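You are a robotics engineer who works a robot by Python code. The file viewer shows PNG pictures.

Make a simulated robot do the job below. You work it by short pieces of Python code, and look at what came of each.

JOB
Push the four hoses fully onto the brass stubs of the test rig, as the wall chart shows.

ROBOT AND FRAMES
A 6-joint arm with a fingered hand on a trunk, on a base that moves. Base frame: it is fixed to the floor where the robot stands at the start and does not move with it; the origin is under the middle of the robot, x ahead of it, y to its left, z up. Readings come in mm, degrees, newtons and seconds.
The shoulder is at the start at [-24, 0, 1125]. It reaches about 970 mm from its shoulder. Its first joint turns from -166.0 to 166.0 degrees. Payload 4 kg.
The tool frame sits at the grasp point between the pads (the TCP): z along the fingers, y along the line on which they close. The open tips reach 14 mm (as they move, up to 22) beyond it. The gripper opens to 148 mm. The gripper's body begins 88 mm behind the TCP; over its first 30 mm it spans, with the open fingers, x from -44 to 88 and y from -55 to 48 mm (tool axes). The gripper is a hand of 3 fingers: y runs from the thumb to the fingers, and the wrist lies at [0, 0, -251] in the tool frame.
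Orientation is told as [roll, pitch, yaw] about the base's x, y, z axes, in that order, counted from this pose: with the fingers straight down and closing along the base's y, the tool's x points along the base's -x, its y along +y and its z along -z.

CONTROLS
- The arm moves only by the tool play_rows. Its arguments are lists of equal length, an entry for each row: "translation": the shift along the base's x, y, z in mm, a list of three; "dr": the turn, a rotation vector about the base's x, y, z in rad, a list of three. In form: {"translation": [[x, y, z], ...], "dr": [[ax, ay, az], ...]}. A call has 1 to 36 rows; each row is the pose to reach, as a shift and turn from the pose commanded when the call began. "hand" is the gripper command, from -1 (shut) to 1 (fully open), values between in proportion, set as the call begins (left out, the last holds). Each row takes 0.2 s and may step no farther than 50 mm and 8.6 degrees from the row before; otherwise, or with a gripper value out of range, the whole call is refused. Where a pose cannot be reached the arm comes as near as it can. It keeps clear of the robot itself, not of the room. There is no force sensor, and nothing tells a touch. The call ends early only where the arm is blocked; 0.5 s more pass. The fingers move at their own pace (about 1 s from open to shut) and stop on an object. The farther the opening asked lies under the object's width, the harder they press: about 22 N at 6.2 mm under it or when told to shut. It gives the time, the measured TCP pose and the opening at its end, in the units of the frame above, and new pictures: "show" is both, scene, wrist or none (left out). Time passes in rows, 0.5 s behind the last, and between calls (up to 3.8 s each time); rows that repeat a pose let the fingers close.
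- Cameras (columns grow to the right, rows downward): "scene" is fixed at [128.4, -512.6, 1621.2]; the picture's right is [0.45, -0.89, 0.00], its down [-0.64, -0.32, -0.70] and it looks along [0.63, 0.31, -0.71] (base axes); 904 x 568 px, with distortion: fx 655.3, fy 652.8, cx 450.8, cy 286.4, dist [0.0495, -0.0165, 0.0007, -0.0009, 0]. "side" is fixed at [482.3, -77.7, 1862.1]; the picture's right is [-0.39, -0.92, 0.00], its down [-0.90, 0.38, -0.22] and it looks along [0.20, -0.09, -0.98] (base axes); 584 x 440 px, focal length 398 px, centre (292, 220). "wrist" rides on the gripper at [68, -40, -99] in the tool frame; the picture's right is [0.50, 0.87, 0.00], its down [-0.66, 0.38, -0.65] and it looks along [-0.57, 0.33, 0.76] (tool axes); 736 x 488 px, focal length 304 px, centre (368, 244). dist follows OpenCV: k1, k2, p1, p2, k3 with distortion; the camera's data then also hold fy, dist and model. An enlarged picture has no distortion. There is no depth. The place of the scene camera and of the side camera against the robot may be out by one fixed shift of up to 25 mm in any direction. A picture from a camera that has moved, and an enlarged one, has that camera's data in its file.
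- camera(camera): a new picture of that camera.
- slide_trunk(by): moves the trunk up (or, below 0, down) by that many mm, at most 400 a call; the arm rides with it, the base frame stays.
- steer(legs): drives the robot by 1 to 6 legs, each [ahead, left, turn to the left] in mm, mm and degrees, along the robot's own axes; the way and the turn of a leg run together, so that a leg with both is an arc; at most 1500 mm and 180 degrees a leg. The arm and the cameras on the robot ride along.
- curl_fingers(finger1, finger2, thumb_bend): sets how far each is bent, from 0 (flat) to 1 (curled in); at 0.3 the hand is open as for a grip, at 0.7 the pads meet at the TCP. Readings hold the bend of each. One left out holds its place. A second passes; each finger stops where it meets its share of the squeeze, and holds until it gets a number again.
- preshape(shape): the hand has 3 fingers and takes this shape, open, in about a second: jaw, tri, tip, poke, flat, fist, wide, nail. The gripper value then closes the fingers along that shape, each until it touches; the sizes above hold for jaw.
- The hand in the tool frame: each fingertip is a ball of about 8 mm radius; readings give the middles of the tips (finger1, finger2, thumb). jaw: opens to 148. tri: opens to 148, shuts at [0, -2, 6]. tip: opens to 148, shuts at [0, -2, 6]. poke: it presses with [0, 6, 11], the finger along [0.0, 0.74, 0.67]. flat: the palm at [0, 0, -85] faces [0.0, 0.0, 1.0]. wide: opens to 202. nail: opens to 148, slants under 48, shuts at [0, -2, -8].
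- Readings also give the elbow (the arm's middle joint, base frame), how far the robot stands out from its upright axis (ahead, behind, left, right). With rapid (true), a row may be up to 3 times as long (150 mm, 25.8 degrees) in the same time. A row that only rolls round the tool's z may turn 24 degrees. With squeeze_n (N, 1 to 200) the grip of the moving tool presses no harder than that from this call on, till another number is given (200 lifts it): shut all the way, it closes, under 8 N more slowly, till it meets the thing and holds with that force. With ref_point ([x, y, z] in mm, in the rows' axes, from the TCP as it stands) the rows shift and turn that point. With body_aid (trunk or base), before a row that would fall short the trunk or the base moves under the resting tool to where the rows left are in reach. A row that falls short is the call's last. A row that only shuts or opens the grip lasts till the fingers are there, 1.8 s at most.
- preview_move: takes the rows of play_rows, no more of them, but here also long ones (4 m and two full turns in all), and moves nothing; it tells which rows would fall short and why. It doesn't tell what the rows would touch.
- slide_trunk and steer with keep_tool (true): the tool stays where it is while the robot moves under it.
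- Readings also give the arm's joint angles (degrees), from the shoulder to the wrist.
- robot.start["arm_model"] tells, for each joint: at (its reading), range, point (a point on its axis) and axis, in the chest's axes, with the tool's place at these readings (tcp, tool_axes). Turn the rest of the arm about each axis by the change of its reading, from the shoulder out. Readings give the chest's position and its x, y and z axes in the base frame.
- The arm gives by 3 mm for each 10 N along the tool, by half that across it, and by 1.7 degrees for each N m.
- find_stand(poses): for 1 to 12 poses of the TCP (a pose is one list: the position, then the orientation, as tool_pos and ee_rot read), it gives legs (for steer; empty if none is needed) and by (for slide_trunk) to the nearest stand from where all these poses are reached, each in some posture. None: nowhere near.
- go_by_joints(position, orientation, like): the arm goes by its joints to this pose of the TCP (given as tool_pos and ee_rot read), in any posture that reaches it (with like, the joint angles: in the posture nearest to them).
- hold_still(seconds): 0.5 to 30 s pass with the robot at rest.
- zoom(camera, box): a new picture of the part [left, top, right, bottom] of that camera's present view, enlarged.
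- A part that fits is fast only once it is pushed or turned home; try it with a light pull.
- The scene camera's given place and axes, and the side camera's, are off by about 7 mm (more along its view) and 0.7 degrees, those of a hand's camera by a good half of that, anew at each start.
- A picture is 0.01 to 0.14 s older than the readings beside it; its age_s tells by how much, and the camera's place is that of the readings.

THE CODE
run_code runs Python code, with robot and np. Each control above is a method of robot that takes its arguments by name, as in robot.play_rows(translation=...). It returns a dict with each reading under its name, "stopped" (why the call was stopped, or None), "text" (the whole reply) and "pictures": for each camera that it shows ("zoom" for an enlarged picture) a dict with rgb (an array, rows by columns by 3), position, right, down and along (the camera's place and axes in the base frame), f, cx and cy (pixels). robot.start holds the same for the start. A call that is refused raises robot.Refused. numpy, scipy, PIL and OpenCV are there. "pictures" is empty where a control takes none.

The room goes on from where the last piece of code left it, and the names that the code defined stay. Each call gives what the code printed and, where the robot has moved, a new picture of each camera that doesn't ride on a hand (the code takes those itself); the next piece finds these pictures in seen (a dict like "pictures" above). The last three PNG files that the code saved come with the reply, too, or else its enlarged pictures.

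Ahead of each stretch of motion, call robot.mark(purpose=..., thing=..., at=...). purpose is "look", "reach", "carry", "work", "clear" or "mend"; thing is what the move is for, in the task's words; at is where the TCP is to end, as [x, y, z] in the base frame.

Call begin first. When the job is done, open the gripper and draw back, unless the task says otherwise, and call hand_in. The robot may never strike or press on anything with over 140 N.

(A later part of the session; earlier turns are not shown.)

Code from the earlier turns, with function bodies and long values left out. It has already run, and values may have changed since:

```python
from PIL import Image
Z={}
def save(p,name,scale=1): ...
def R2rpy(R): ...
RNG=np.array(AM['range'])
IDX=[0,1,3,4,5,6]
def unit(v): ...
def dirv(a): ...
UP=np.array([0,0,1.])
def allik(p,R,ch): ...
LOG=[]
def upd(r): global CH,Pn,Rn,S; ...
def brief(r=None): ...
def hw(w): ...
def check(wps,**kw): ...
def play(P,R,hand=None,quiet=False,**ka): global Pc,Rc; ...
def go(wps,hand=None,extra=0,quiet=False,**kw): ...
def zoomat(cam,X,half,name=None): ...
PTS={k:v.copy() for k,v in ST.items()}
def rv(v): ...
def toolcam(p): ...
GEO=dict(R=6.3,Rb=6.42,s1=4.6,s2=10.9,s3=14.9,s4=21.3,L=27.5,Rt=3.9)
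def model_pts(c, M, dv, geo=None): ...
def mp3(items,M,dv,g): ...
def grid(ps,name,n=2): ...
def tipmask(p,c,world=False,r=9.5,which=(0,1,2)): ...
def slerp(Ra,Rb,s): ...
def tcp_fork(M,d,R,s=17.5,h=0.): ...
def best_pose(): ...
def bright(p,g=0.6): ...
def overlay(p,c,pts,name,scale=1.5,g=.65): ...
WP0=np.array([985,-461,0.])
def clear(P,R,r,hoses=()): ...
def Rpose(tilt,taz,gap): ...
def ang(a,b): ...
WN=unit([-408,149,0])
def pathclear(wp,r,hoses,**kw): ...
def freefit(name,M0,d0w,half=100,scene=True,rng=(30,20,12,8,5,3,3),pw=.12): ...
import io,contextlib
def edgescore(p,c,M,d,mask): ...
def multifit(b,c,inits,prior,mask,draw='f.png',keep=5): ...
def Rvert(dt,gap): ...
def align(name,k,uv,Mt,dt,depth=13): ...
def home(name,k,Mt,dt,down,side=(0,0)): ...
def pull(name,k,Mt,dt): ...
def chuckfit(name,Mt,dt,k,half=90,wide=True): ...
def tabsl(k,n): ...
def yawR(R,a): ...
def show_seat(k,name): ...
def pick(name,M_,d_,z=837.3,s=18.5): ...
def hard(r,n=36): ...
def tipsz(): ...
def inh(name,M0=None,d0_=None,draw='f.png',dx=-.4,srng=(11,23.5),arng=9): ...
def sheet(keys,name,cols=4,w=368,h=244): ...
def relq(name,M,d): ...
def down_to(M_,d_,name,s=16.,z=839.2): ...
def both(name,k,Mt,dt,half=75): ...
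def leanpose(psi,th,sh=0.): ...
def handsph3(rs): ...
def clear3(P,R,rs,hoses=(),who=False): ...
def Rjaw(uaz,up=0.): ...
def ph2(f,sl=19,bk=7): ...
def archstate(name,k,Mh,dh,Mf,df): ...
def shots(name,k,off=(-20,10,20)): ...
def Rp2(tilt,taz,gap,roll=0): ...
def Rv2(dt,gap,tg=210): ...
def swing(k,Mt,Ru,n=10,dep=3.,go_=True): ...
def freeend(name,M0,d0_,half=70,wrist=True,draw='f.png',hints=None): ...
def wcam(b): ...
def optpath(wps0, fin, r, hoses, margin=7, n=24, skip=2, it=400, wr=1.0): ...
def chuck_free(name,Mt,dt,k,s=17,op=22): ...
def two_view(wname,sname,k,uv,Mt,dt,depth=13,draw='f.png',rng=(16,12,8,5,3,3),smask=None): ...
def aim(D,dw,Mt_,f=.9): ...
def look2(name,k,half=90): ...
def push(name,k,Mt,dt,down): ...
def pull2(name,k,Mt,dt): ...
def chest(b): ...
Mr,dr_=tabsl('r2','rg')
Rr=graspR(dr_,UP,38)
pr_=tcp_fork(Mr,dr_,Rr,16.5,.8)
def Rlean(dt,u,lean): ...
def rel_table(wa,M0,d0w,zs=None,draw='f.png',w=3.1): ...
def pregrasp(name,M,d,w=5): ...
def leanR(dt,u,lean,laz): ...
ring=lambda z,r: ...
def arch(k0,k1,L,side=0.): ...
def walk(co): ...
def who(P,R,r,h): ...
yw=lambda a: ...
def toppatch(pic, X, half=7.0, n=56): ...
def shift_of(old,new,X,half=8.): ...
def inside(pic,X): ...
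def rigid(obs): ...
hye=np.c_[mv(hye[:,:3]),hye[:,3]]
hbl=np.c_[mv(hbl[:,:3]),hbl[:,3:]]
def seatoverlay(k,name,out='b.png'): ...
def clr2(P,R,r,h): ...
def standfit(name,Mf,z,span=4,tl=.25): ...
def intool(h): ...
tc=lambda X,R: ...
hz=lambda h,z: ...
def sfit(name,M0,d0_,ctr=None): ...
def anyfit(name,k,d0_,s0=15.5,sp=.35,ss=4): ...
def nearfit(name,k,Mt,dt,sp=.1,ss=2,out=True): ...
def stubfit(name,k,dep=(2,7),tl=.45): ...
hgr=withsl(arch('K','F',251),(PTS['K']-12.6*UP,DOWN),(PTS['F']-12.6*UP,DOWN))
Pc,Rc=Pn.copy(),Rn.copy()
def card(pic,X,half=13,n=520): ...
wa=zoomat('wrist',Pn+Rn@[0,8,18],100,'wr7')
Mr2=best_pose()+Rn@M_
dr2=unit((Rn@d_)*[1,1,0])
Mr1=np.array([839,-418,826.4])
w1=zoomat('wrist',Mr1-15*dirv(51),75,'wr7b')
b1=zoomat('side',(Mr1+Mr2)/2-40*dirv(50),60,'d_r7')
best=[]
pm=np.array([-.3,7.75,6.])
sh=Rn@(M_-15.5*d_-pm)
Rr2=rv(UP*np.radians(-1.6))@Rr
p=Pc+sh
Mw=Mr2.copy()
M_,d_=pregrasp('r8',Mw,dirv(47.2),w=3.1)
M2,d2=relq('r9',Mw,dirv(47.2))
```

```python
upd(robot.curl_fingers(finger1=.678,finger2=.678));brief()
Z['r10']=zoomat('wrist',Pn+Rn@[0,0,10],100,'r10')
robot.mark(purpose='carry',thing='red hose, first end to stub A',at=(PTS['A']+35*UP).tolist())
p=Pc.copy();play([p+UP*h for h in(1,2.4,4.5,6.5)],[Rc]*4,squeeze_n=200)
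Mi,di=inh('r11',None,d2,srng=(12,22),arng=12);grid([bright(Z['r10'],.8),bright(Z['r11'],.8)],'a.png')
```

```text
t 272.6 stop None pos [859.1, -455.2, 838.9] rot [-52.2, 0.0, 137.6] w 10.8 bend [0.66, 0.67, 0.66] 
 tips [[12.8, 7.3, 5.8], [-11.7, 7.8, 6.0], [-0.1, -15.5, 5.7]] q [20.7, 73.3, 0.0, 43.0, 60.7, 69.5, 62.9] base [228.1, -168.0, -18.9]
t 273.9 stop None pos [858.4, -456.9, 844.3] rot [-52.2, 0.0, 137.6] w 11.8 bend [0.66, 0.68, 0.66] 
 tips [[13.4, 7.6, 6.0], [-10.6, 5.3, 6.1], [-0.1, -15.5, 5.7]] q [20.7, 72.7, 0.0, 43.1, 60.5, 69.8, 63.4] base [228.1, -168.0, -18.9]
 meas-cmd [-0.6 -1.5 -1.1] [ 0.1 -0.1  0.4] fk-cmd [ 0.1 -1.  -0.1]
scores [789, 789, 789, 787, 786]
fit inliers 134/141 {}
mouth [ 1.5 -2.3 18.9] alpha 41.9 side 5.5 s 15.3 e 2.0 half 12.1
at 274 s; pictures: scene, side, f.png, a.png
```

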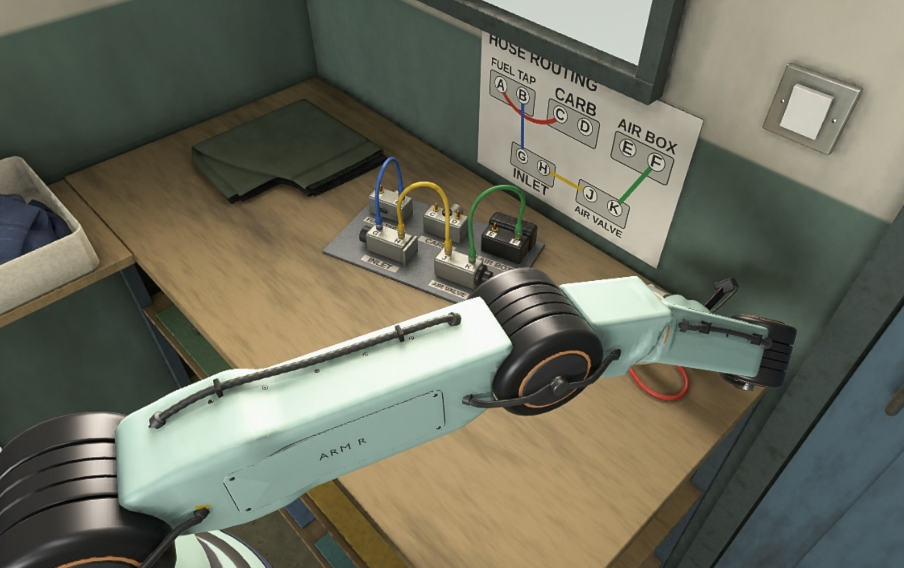

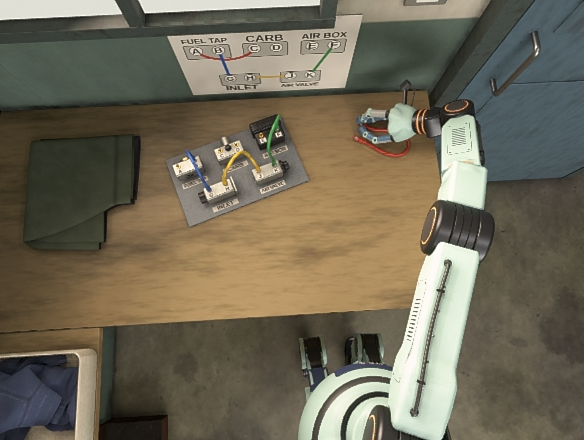

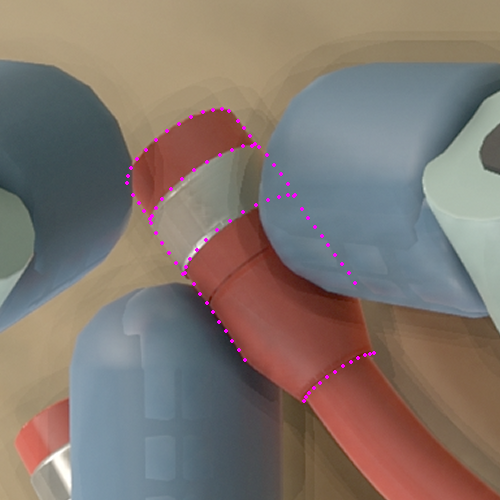

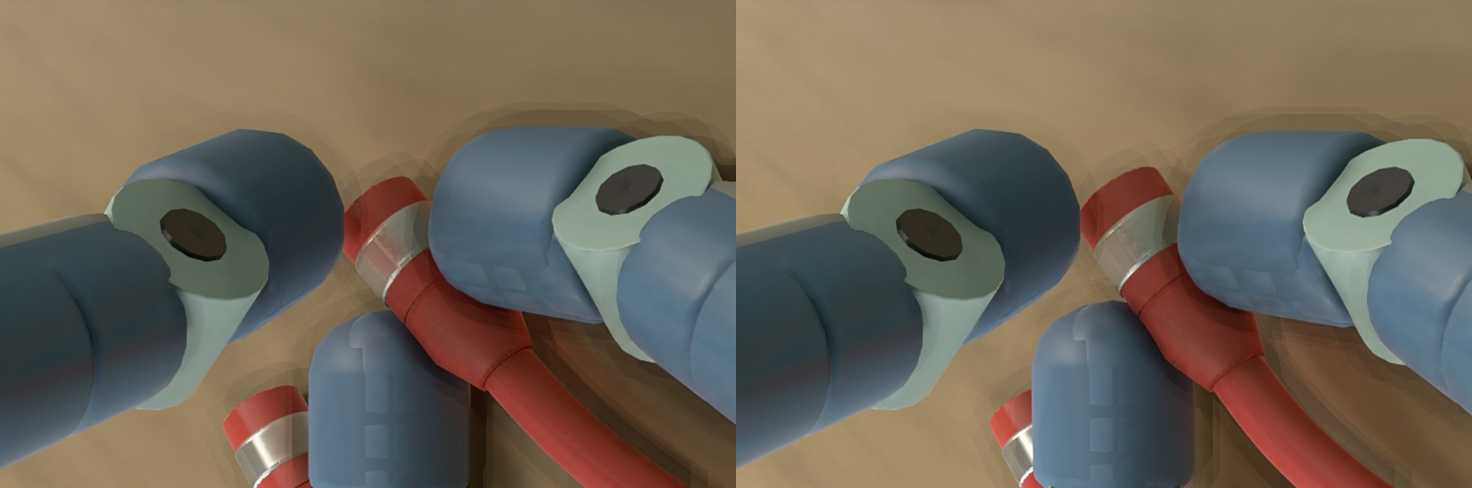

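```python
upd(robot.curl_fingers(finger1=.682));brief()
Mi,di=inh('r12',None,di,srng=(12,22),arng=12);grid([bright(Z['r11'],.8),bright(Z['r12'],.8)],'a.png')
```

```text
t 275.1 stop None pos [858.7, -457.7, 844.4] rot [-52.3, 0.1, 137.6] w 7.4 bend [0.69, 0.68, 0.66] 
 tips [[11.2, 3.7, 4.7], [-11.2, 5.8, 5.8], [-0.1, -15.5, 5.7]] q [20.7, 72.7, 0.0, 43.1, 60.6, 69.9, 63.4] base [228.1, -168.0, -18.9]
scores [132, 126, 117, 105, 103]
fit inliers 84/86 {}
mouth [-0.7 -0.4 15.9] alpha 31.8 side -1.5 s 11.8 e 1.3 half 11.3
at 275 s; pictures: scene, side, f.png, a.png
```

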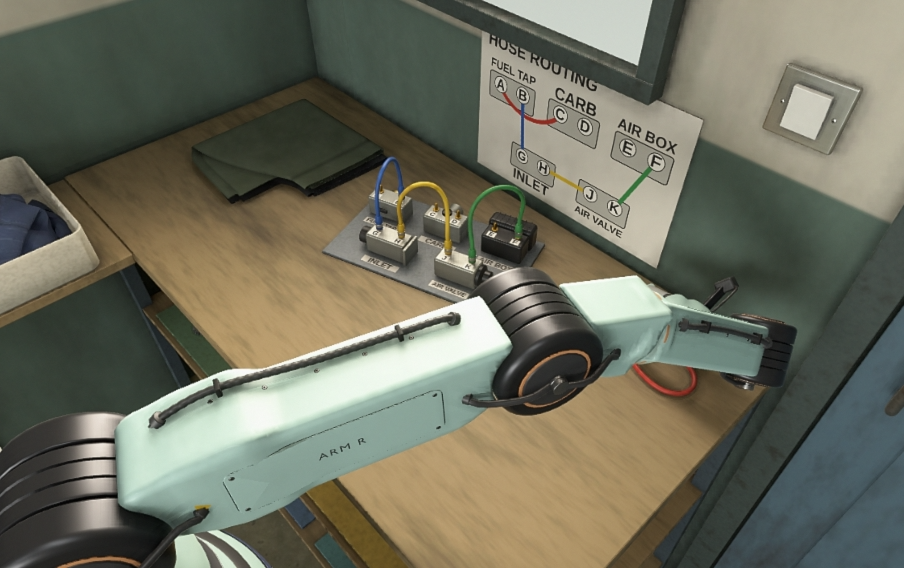

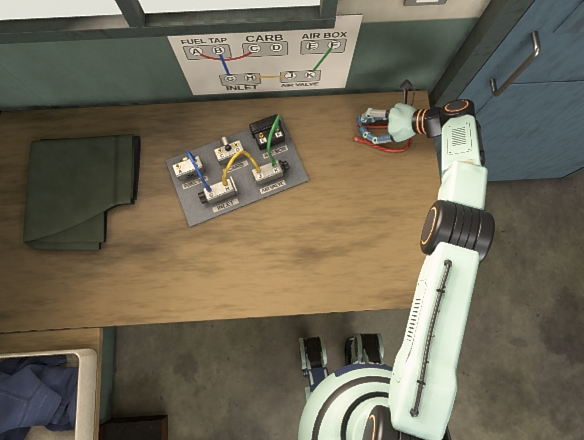

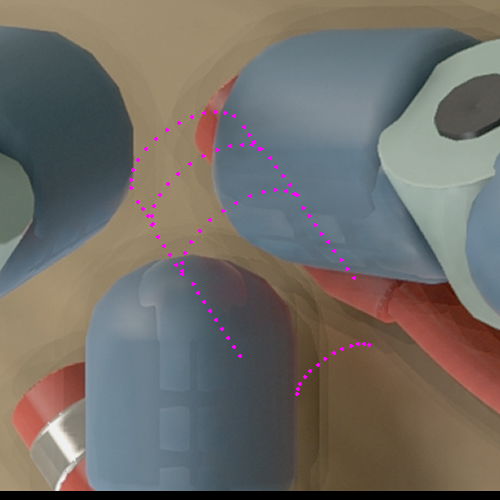

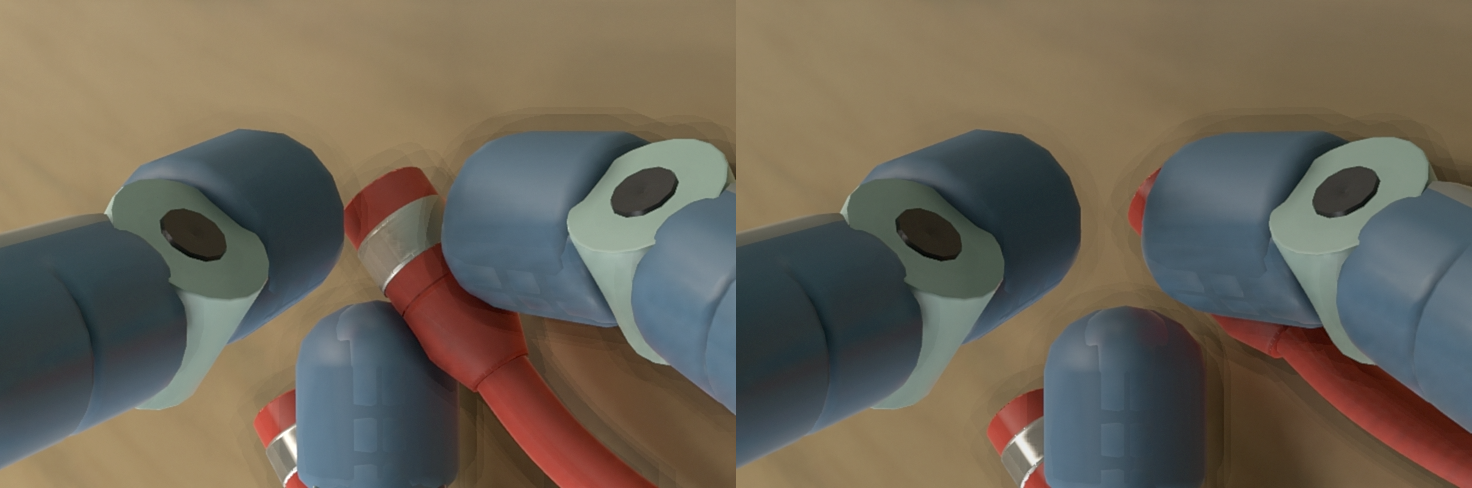

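```python
wa=Z['r12'];best=[]
for off in(4,8,12):
  for az_ in(47,53):
    with contextlib.redirect_stdout(io.StringIO()):
        M_,d_=rel_table(wa,Mr2+dirv(-43)*off,dirv(az_),w=3.1,draw=None)
    best.append((edgescore(bright(wa),toolcam(wa),M_,d_,tipmask(wa,toolcam(wa))),M_,d_));print(round(best[-1][0]),off,az_,best_pose()+Rn@M_,np.degrees(np.arctan2(*(Rn@d_)[[1,0]])).round(1))
_,M_,d_=max(best,key=lambda x:x[0]);ct=toolcam(wa);overlay(wa,ct,[(mp3(model_pts(ct,M_,d_),M_,d_,GEO)[0],'magenta')],'a.png',1.3,.8)
b1=zoomat('side',Mr2-40*dirv(50),60,'d_r12');save(b1,'b.png',1.5)
```

```text
222 4 47 [ 870.5 -444.4  824.4] 47.0
242 4 53 [ 869.1 -444.7  824.9] 54.7
214 8 47 [ 873.2 -444.2  828.4] 44.0
245 8 53 [ 869.5 -444.9  826.1] 56.4
128 12 47 [ 872.5 -447.9  828.4] 48.3
102 12 53 [ 872.3 -447.6  828.6] 57.9
at 276 s; pictures: a.png, b.png
```

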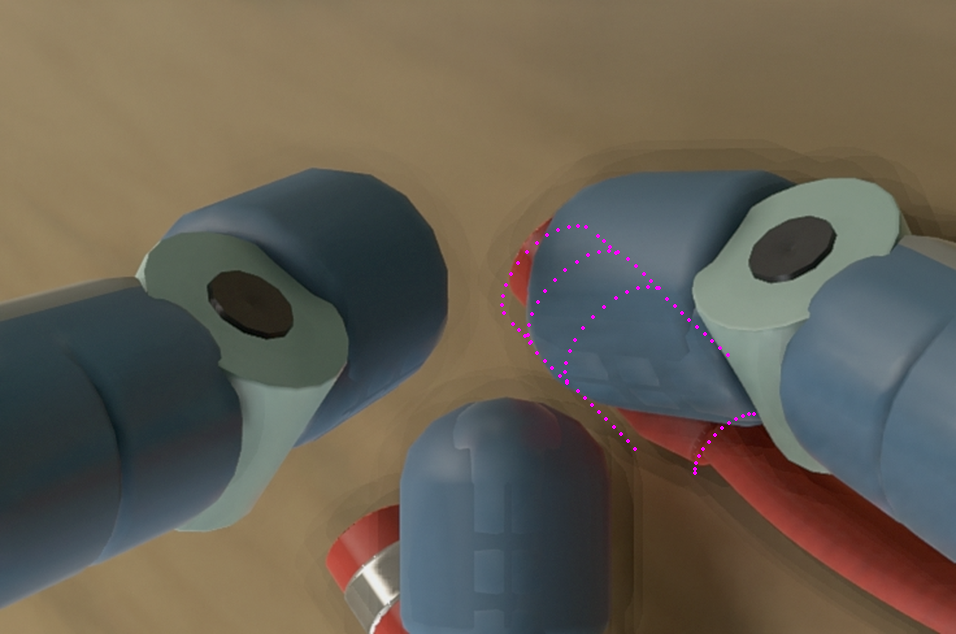

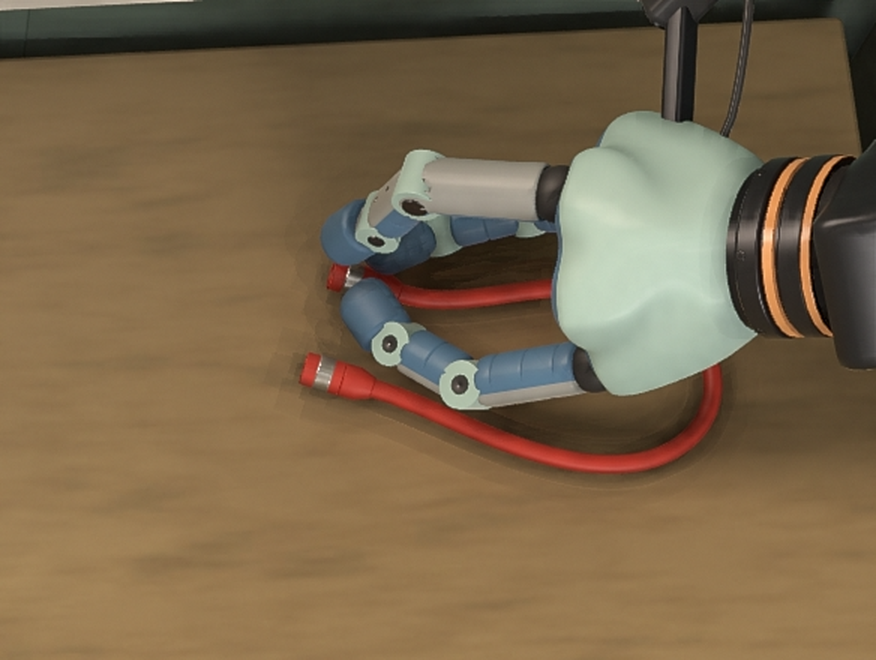

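```python
robot.mark(purpose='mend',thing='red hose, pinch anew',at=pr_.tolist())
Rr3=rv(UP*np.radians(3))@Rr;p=tcp_fork(np.array([870.3,-444.8,827]),dirv(52),Rr3,15.5,.8);p[2]=848.5
play([Pc+2*UP,(Pc+p)/2+1.5*UP,p],[Rc,slerp(Rc,Rr3,.5),Rr3],hand=hw(18.7),squeeze_n=200)
def tabfit(name,M0,azs,w=3.9):
    wa=zoomat('wrist',Pn+Rn@[0,8,18],100,'w'+name);save(bright(wa,.8),'a.png');best=[]
    for az_ in azs:
        with contextlib.redirect_stdout(io.StringIO()):
            M_,d_=rel_table(wa,M0,dirv(az_),w=w,draw=None)
        best.append((edgescore(bright(wa),toolcam(wa),M_,d_,tipmask(wa,toolcam(wa))),M_,d_))
    print([round(b_[0]) for b_ in best]);_,M_,d_=max(best,key=lambda x:x[0])
    M_,d_=rel_table(wa,best_pose()+Rn@M_,unit((Rn@d_)*[1,1,0]),w=.8);print(M_,d_.round(3).tolist(),best_pose()+Rn@M_,np.degrees(np.arctan2(*(Rn@d_)[[1,0]])).round(1));return M_,d_
M_,d_=tabfit('r13',np.array([870.3,-444.8,827]),(46,50,54,58))
```

```text
t 277.0 stop None pos [860.7, -457.9, 847.9] rot [-52.1, 0.0, 141.9] w 18.3 bend [0.65, 0.65, 0.65] 
 tips [[13.6, 8.0, 6.0], [-15.0, 7.8, 6.0], [-1.0, -17.2, 4.9]] q [20.7, 77.5, 0.0, 32.1, 57.3, 76.1, 67.0] base [228.1, -168.0, -18.9]
 meas-cmd [-0.  -0.9 -0.6] [ 0.1 -0.1  0.1] fk-cmd [-0.5 -0.  -0.4]
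[731, 733, 725, 724]
scores [737, 732, 732, 730, 730]
fit inliers 61/65 {}
[-2.8  5.8 25.6] [-0.001, -0.686, 0.728] [ 868.5 -442.7  827.7] 52.0
at 277 s; pictures: scene, side, a.png, f.png
```

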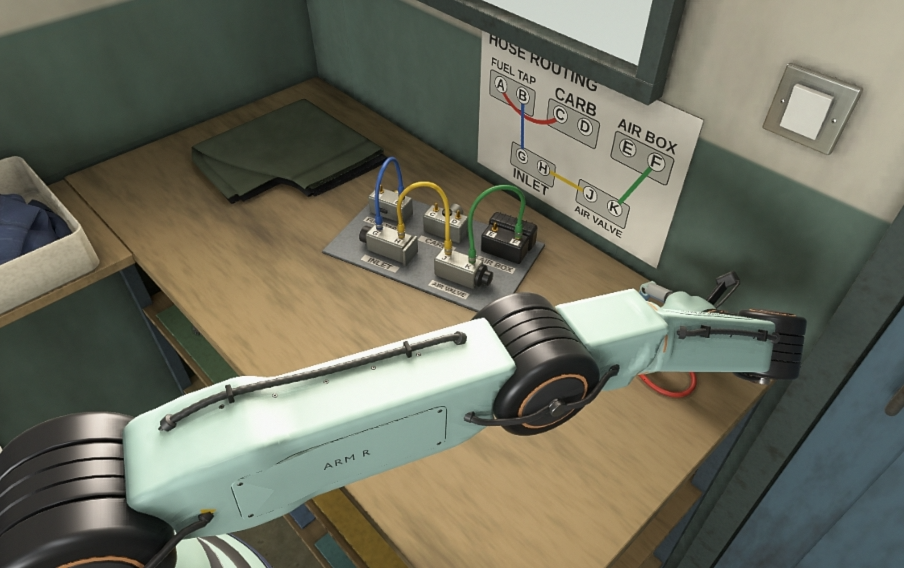

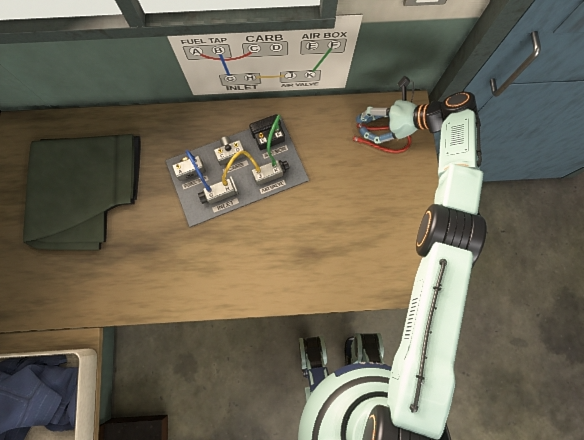

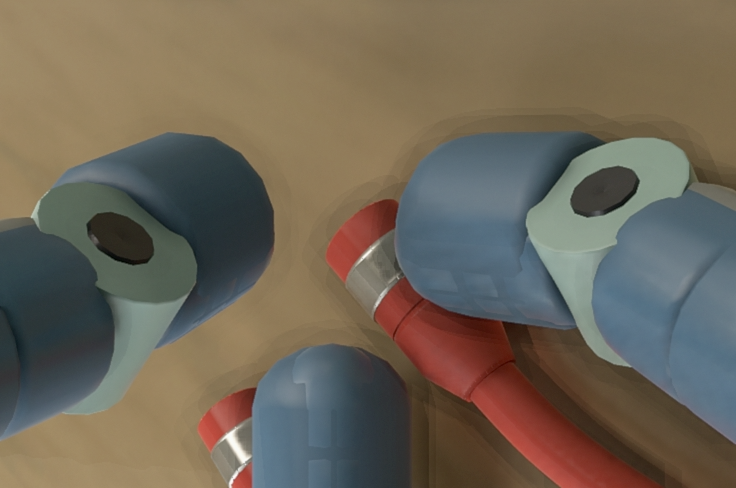

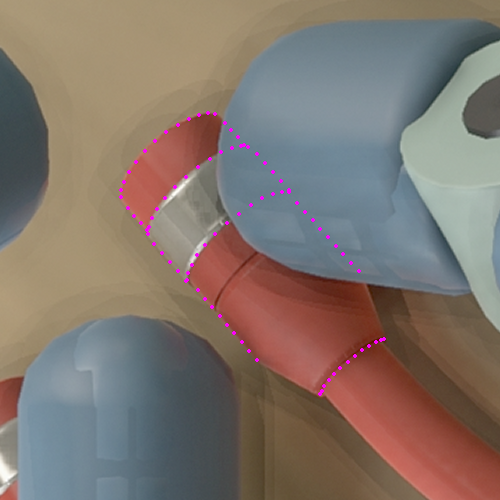

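```python
brief();print(M_,d_)
a=zoomat('wrist',Pn+Rn@[0,0,15],100,'wr30');save(bright(a,.8),'a.png') if False else None
w=robot.camera(camera='wrist')['pictures']['wrist'];Image.fromarray(np.array(w['rgb']).astype(np.uint8)).save('b.png')
Image.fromarray(np.array(bright(a,.8)['rgb']).astype(np.uint8)).save('a.png')
```

```text
t 277.0 stop None pos [860.7, -457.9, 847.9] rot [-52.1, 0.0, 141.9] w 18.3 bend [0.65, 0.65, 0.65] 
 tips [[13.6, 8.0, 6.0], [-15.0, 7.8, 6.0], [-1.0, -17.2, 4.9]] q [20.7, 77.5, 0.0, 32.1, 57.3, 76.1, 67.0] base [228.1, -168.0, -18.9]
[-2.8  5.8 25.6] [-0.  -0.7  0.7]
at 277 s; pictures: b.png, a.png
```

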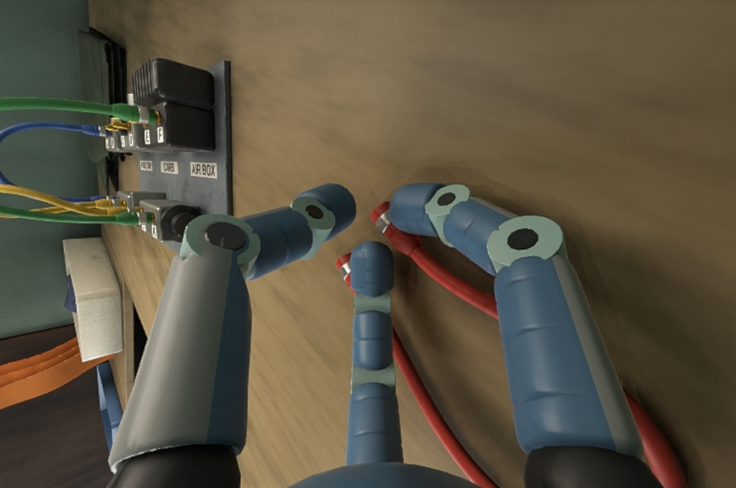

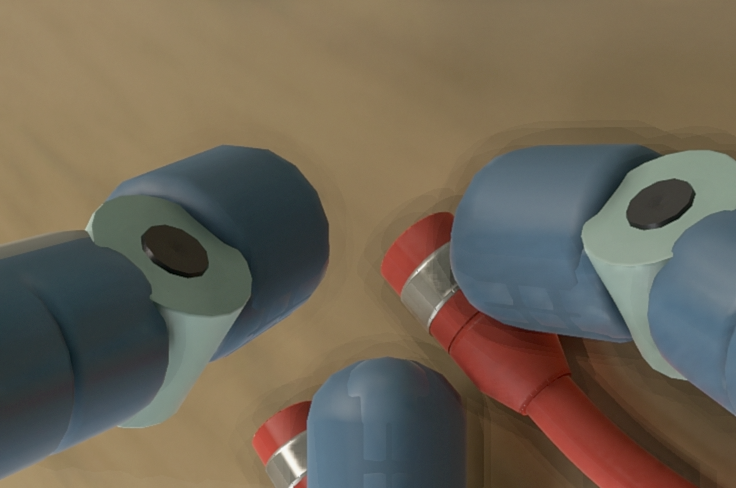

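```python
pm=np.array([-.3,7.75,6.]);sh=Rn@(M_-15.5*d_-pm);p=Pc+sh;p[2]=838.9;print(sh,p)
Mw_=best_pose()+Rn@M_;dw_=Rn@d_;print(Mw_,dw_)
robot.mark(purpose='reach',thing='red hose end',at=p.round(0).tolist())
play([np.r_[Pc[:2]*.3+p[:2]*.7,846.5],p+[0,0,5],p+[0,0,2],p,p],[Rc]*5,hand=hw(15.2),squeeze_n=200);print(tipsz(),best_pose())
a=zoomat('wrist',Pn+Rn@[0,0,10],100,'wr31');grid([a,Z['wy26']],'a.png')
M2,d2=relq('wr31',Mw_,unit(dw_*[1,1,0]))
```

```text
[ -1.2   2.5 -12. ] [ 859.5 -454.5  838.9]
[ 868.5 -442.7  827.7] [0.6 0.8 0.1]
t 278.3 stop None pos [858.5, -454.8, 839.4] rot [-52.1, 0.0, 141.9] w 14.4 bend [0.65, 0.66, 0.66] 
 tips [[13.6, 8.0, 6.0], [-14.2, 7.4, 7.1], [-0.1, -14.5, 5.8]] q [20.5, 77.5, 0.0, 33.7, 57.7, 75.0, 65.6] base [228.1, -168.0, -18.9]
 meas-cmd [-1.  -0.3  0.5] [ 0.1 -0.1  0.1] fk-cmd [-0.5  1.1 -0.1]
[829.1 828.9] [ 858.8 -454.1  839.1]
scores [664, 663, 663, 662, 661]
fit inliers 57/59 {}
[-1.3  0.  19.1] [-0.026, -0.677, 0.735] s 14.4 Q-pm [-0.6  2.1  1.9] [-0.3  0.5 -2.8]
at 278 s; pictures: scene, side, a.png, f.png
```

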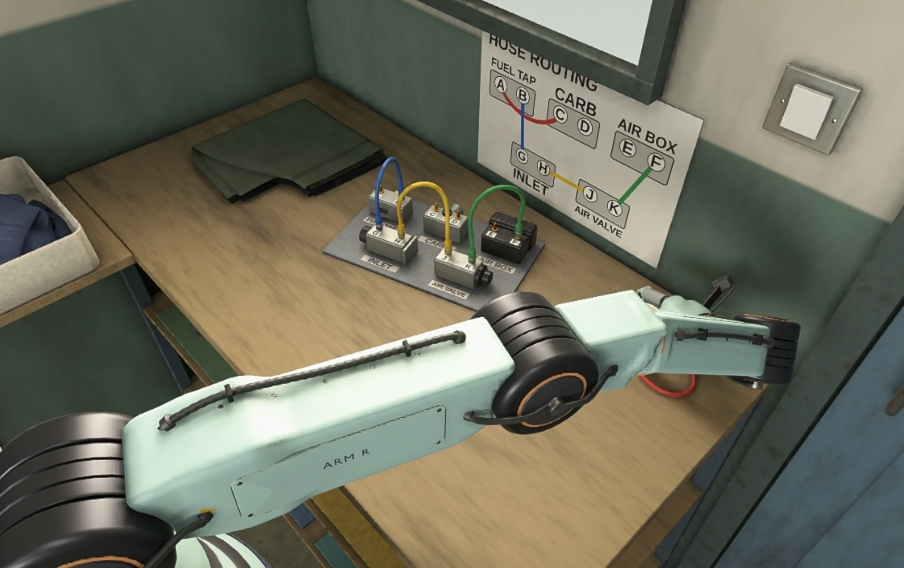

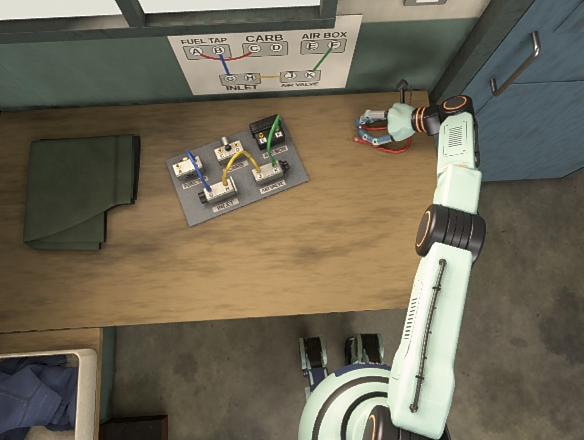

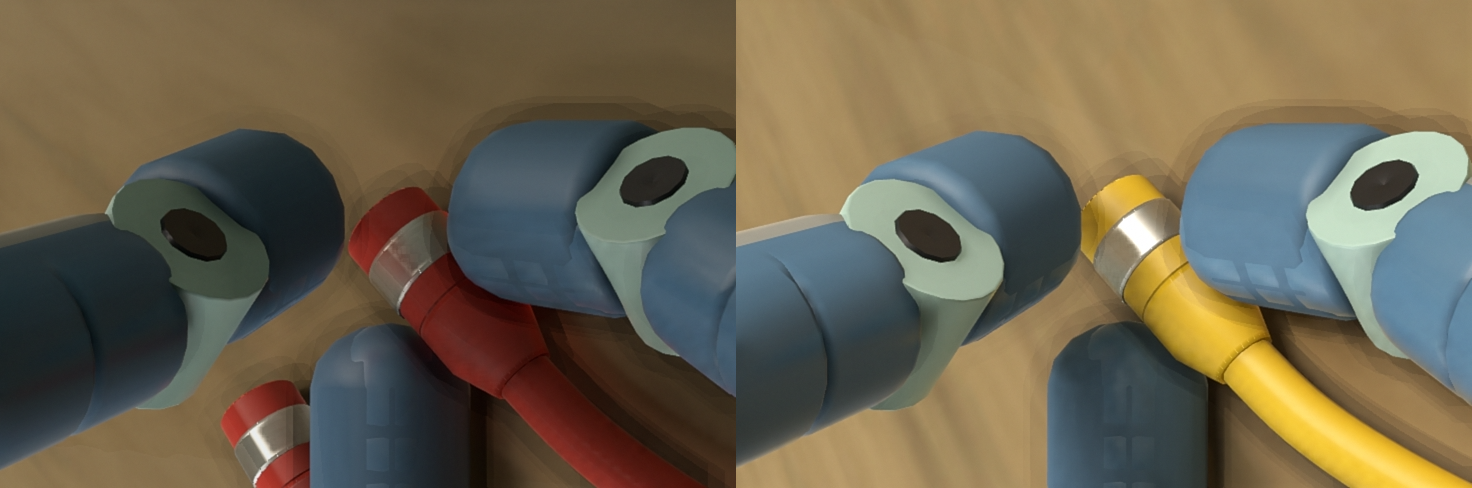

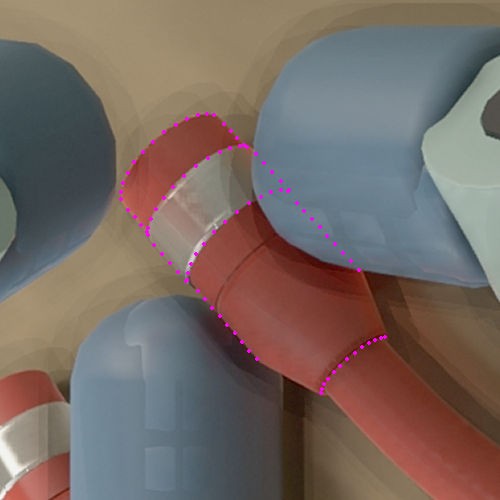

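```python
play([Pc+[0,0,-.6]],[Rc]);print(tipsz())
r=upd(robot.curl_fingers(finger1=0.676,finger2=0.676));brief();print(tipsz())
a=zoomat('wrist',Pn+Rn@[0,0,10],100,'wr32');grid([a,Z['wr31']],'a.png')
M2,d2=relq('wr32',best_pose()+Rn@M2,unit((Rn@d2)*[1,1,0]))
```

```text
t 278.6 stop None pos [858.5, -454.8, 839.4] rot [-52.1, 0.0, 141.9] w 14.6 bend [0.66, 0.66, 0.66] 
 tips [[13.6, 8.0, 6.0], [-14.2, 7.4, 7.1], [-0.1, -14.5, 5.8]] q [20.5, 77.5, 0.0, 33.7, 57.7, 75.0, 65.6] base [228.1, -168.0, -18.9]
 meas-cmd [-1.  -0.3  1.1] [ 0.1 -0.1  0.1] fk-cmd [-0.6  1.   0.5]
[829.1 828.9]
t 279.7 stop None pos [858.5, -454.8, 839.4] rot [-52.1, 0.0, 141.9] w 9.3 bend [0.67, 0.67, 0.66] 
 tips [[12.3, 6.1, 6.4], [-12.5, 4.5, 6.0], [-0.1, -14.5, 5.8]] q [20.5, 77.5, 0.0, 33.7, 57.7, 75.0, 65.6] base [228.1, -168.0, -18.9]
[830.4 831.9]
scores [508, 508, 507, 507, 500]
fit inliers 48/49 {}
[-1.3 -2.6 18.8] [0.007, -0.705, 0.709] s 14.5 Q-pm [-1.3  2.3  2.3] [-0.8  1.1 -3.2]
at 280 s; pictures: scene, side, a.png, f.png
```

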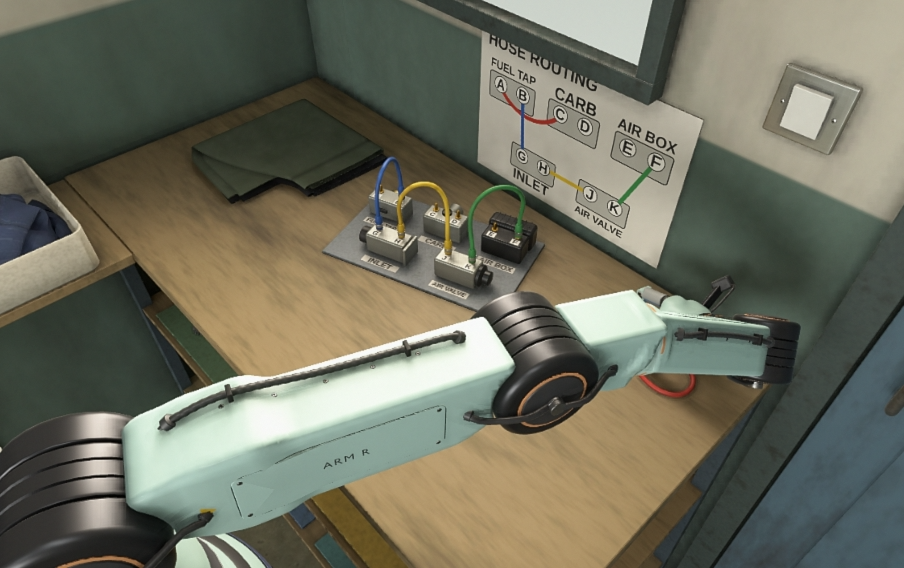

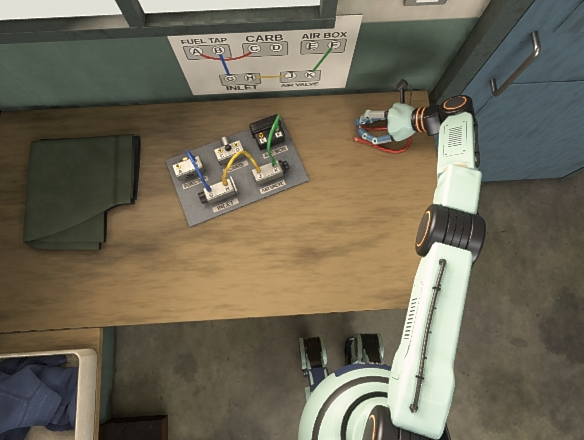

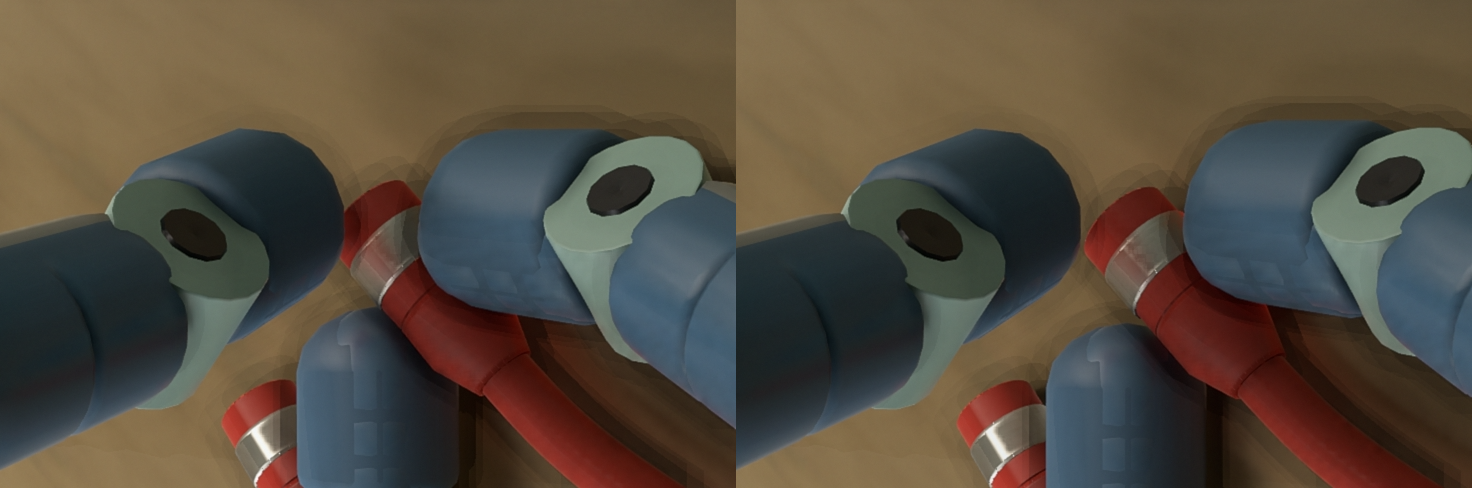

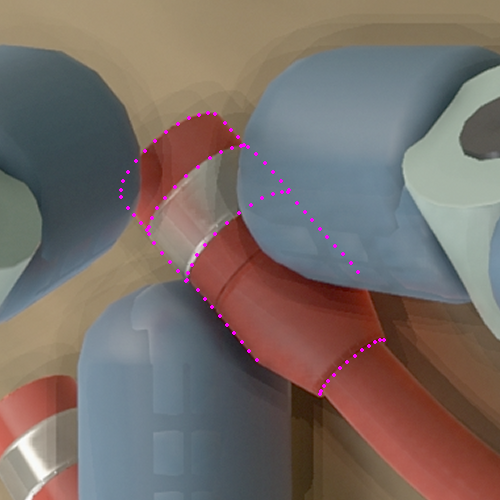

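```python
robot.mark(purpose='carry',thing='red hose, first end',at=[round(x) for x in PTS['A']+[0,0,10]])
p=Pc.copy();play([p+UP*h for h in(1.3,2.8,5,7.5)],[Rc]*4);print(tipsz())
Mt,dt=inh('wr33',M2,d2);grid([Z['wr33'],Z['wr32']],'a.png')
```

```text
t 280.8 stop None pos [860.4, -455.1, 845.2] rot [-52.1, 0.1, 141.9] w 9.3 bend [0.67, 0.67, 0.66] 
 tips [[12.3, 6.1, 6.4], [-11.9, 6.6, 6.4], [-0.1, -14.5, 5.8]] q [20.6, 76.7, 0.0, 34.1, 57.7, 75.2, 65.8] base [228.1, -168.0, -18.9]
 meas-cmd [ 0.9 -0.6 -0.6] [ 0.  -0.1  0.1] fk-cmd [ 0.2 -0.5  0.8]
[837.2 836.7]
scores [694, 693, 693, 677, 677]
fit inliers 130/134 {}
mouth [-1.4 -2.3 17.8] alpha 44.4 side -2.2 s 14.2 e 1.8 half 12.1
at 281 s; pictures: scene, side, f.png, a.png
```

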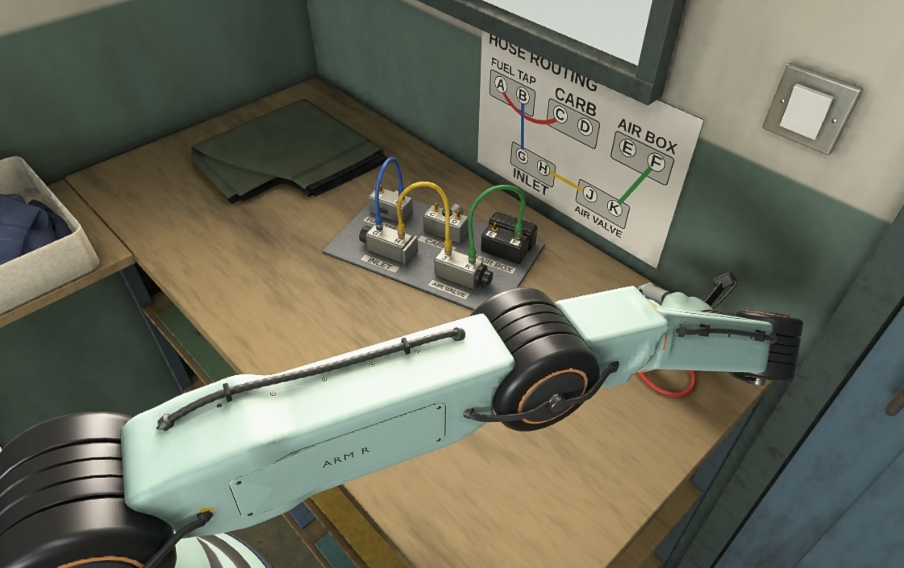

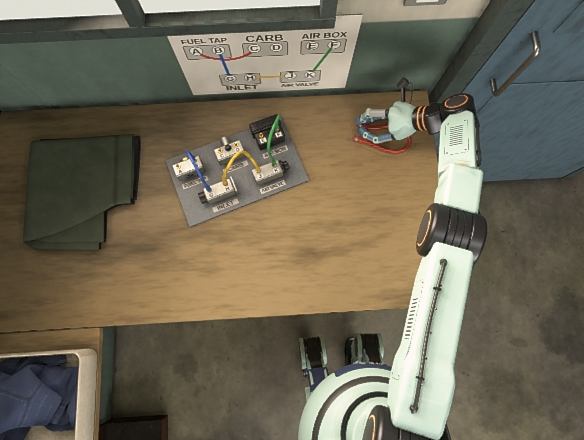

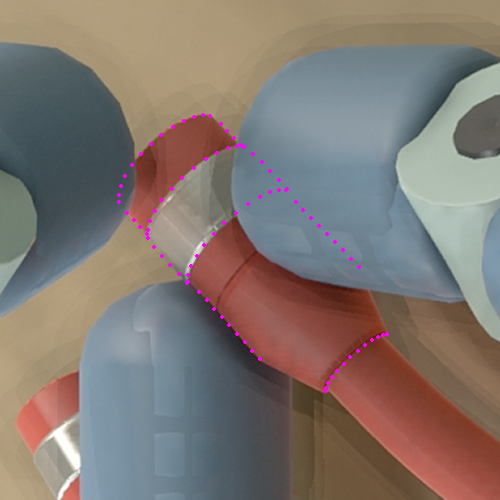

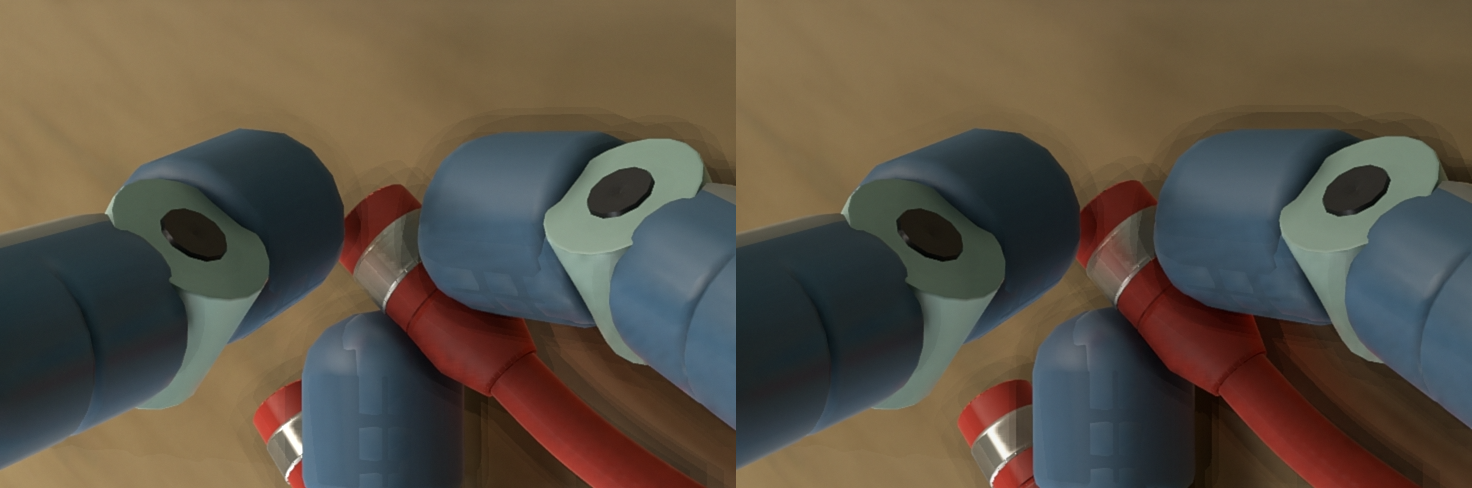

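```python
print([h[:,2].max().round() for h in(hbl,hye,hgr)],WP0,WN)
H3=[hbl,hye,hgr]
chA=chest((321,62,-19))
for u in(30,40,50,60,70,80):
    row=[]
    for lean in(10,20,30):
        R=Rlean(dt,u,lean);P=PTS['A']-4.3*UP-R@Mt;sol=allik(P,R,chA)
        row.append((np.round(clear(P,R,13,[hbl]),0).tolist(),np.round(clear(P-26*R[:,2],R,26,[hbl]),0).tolist(),round(np.linalg.norm(P-251*R[:,2]-[300,74,1125])),len(sol)))
    print(u,row)
Ru=Rlean(dt,52,20);print(R2rpy(Ru))
w1=(np.array([838,-470,880.]),slerp(Rc,Ru,.38));w2=(np.array([790,-465,915.]),slerp(Rc,Ru,.85));w3=(np.array([735,-410,945.]),Ru);w4=(np.array([655,-290,952.]),Ru)
o=check([w1,w2,w3,w4],vmax=24,wmax=6.5);print(o.round(0));pathclear([w1,w2,w3,w4],13,H3,vmax=24,wmax=6.5)
```

```text
[np.float64(962.0), np.float64(985.0), np.float64(1000.0)] [ 985. -461.    0.] [-0.9  0.3  0. ]
30 [([3.0, 12.0], [11.0, 18.0], 758, 0), ([2.0, 5.0], [30.0, 10.0], 721, 1), ([2.0, -1.0], [30.0, 3.0], 683, 1)]
40 [([2.0, 17.0], [28.0, 23.0], 745, 0), ([2.0, 10.0], [30.0, 15.0], 711, 2), ([1.0, 2.0], [30.0, 7.0], 676, 1)]
50 [([2.0, 21.0], [27.0, 28.0], 729, 0), ([1.0, 15.0], [30.0, 20.0], 699, 2), ([1.0, 7.0], [30.0, 11.0], 669, 1)]
60 [([2.0, 25.0], [27.0, 32.0], 710, 2), ([1.0, 20.0], [30.0, 25.0], 685, 2), ([1.0, 12.0], [30.0, 16.0], 660, 2)]
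70 [([2.0, 28.0], [28.0, 36.0], 688, 2), ([2.0, 24.0], [30.0, 29.0], 668, 2), ([1.0, 18.0], [30.0, 21.0], 650, 2)]
80 [([3.0, 30.0], [30.0, 40.0], 665, 2), ([2.0, 27.0], [30.0, 33.0], 651, 2), ([2.0, 23.0], [30.0, 26.0], 639, 2)]
[ 24.4   1.3 139.1]
rows 21 min [-14.1  29.2  35.4 -26.5  60.4  66.8   0. ] max [ 20.3  75.2  99.7  55.5  74.1 142.4   0.1] end [-14.1  29.2  99.7 -25.7  60.4 142.4   0.1] maxstep [2.3 3.7 6.5 8.4 2.7 6.1 0.1]
[[ 20.  75.  35.  55.  74.  67.   0.]
 [ 20.  72.  38.  51.  72.  69.   0.]
 [ 19.  69.  41.  45.  69.  72.   0.]
 [ 17.  66.  43.  38.  67.  77.   0.]
 [ 15.  63.  46.  30.  65.  82.   0.]
 [ 13.  60.  48.  22.  64.  87.   0.]
 [ 11.  58.  49.  14.  64.  94.   0.]
 [  9.  57.  50.   6.  65. 100.   0.]
 [  7.  56.  51.  -2.  66. 105.   0.]
 [  5.  54.  53.  -9.  67. 110.   0.]
 [  3.  53.  55. -14.  69. 114.   0.]
 [  1.  50.  60. -19.  69. 119.   0.]
 [ -1.  46.  67. -22.  69. 123.   0.]
 [ -3.  43.  73. -25.  68. 127.   0.]
 [ -5.  41.  78. -26.  67. 130.   0.]
 [ -7.  38.  83. -26.  66. 133.   0.]
 [ -8.  36.  88. -27.  64. 135.   0.]
 [-10.  33.  92. -26.  63. 137.   0.]
 [-12.  31.  96. -26.  61. 140.   0.]
 [-13.  30.  99. -26.  61. 142.   0.]
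 [-14.  29. 100. -26.  60. 142.   0.]]
[[ 10  16  24  32  40  47  49  50  49  51  55  67  86 104 106 108 110 111 111 112 112]
 [432 433 435 436 434 429 423 418 413 408 396 375 353 333 317 305 295 286 278 269 265]
 [295 297 299 300 300 296 291 286 281 277 273 262 246 231 218 206 196 188 181 174 170]
 [214 217 219 221 222 219 214 211 208 206 202 189 175 164 155 146 135 125 116 111 109]]
at 281 s; pictures: none, as the robot has not moved
```

```python
print(RNG.tolist(),IDX)
qs=np.array([l['joint angles'] for l in LOG]);print(qs.min(0),qs.max(0))
for nm,R,X in [('catch',Rlean(dt,58,20),PTS['A']+10*UP),('chuck',Rp2(30,142,158),PTS['A']+[-10,6,8]),('chuck',Rp2(30,120,135),PTS['A']+[-10,6,8]),('push',Rpose(0,0,145),PTS['A']+[0,0,8]),('2nd',Rpose(27,140,320),np.array([885,85,845.])),('2nd',Rpose(27,140,200),np.array([885,85,845.])),('2nd',Rpose(27,140,80),np.array([885,85,845.])),
   ('C',Rpose(15,260,90),PTS['C']+[0,0,8]),('C',Rpose(15,260,330),PTS['C']+[0,0,8]),('C',Rpose(15,260,210),PTS['C']+[0,0,8]),('F',Rpose(19,243,265),PTS['F']+[0,0,8])]:
    print(nm,R2rpy(R).round(0),[q.round(0).tolist() for q in allik(tc(X,R),R,chA)])
```

```text
[[-164.0, 164.0], [-84.0, 118.0], [0.0, 0.0], [2.0, 147.0], [-164.0, 164.0], [-115.0, 115.0], [-172.0, 172.0]] [0, 1, 3, 4, 5, 6]
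[ -32.2   -5.4    0.    32.1 -103.7   15.8 -139. ] [ 46.4  77.5   0.  136.1  93.6  96.7 165.3]
catch [ 24.   1. 145.] [[-25.0, 59.0, 0.0, 50.0, -23.0, 81.0, 138.0], [-25.0, 59.0, 0.0, 50.0, 157.0, -81.0, -42.0]]
chuck [-29.   9.  68.] [[-26.0, 37.0, 0.0, 101.0, -63.0, 27.0, -99.0], [-26.0, 37.0, 0.0, 101.0, 117.0, -27.0, 81.0]]
chuck [-29.   8.  45.] [[-29.0, 41.0, 0.0, 91.0, -51.0, 42.0, -88.0], [-29.0, 41.0, 0.0, 91.0, 129.0, -42.0, 92.0]]
push [ 0.  0. 55.] [[-17.0, 46.0, 0.0, 72.0, -3.0, 54.0, -146.0]]
2nd [  27.    0. -130.] [[-29.0, 40.0, 0.0, 104.0, -66.0, 26.0, 109.0], [-29.0, 40.0, 0.0, 104.0, 114.0, -26.0, -71.0]]
2nd [-13.  24. 110.] [[-29.0, 40.0, 0.0, 104.0, -66.0, 26.0, -134.0], [-29.0, 40.0, 0.0, 104.0, 114.0, -26.0, 46.0]]
2nd [-13. -24. -10.] [[-29.0, 40.0, 0.0, 104.0, -66.0, 26.0, -8.0], [-29.0, 40.0, 0.0, 104.0, 114.0, -26.0, 172.0]]
C [15. -3. -0.] [[-1.0, 50.0, 0.0, 66.0, 17.0, 60.0, -118.0], [-1.0, 50.0, 0.0, 66.0, -163.0, -60.0, 62.0]]
C [  -5.   14. -120.] [[-1.0, 50.0, 0.0, 66.0, 17.0, 60.0, 2.0]]
C [-10. -12. 120.] [[-1.0, 50.0, 0.0, 66.0, 17.0, 60.0, 124.0], [-1.0, 50.0, 0.0, 66.0, -163.0, -60.0, -56.0]]
F [-18.   7. 175.] [[14.0, 60.0, 0.0, 45.0, 22.0, 70.0, 53.0], [14.0, 60.0, 0.0, 45.0, -158.0, -70.0, -127.0]]
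at 281 s; pictures: none, as the robot has not moved
```

```python
Ru=Rlean(dt,56,20)
w1=(np.array([840,-470,878.]),slerp(Rc,Ru,.38));w2=(np.array([795,-470,912.]),slerp(Rc,Ru,.85));w3=(np.array([738,-415,943.]),Ru);w4=(np.array([662,-292,952.]),Ru)
go([w1,w2,w3,w4],vmax=24,wmax=6.5)
Mt,dt=inh('wr34',Mt,dt,arng=15)
w=robot.camera(camera='wrist')['pictures']['wrist'];grid([Z['wr34'],w],'a.png')
```

```text
t 285.5 stop None pos [659.9, -292.3, 950.6] rot [24.3, 1.3, 143.4] w 9.7 bend [0.67, 0.67, 0.66] 
 tips [[12.8, 6.9, 6.3], [-11.0, 6.7, 5.8], [-0.1, -14.5, 5.8]] q [-14.4, 29.1, 0.0, 100.1, -27.1, 58.9, 139.6] base [228.1, -168.0, -18.9]
 meas-cmd [-2.1 -0.3 -1.4] [ 0.1 -0.1  0.3] fk-cmd [-1.8  0.7 -0.9]
scores [122, 117, 116, 116, 108]
fit inliers 86/87 {}
mouth [ 0.2  0.9 26.2] alpha 28.3 side -0.7 s 20.6 e 4.4 half 11.9
at 286 s; pictures: scene, side, f.png, a.png
```

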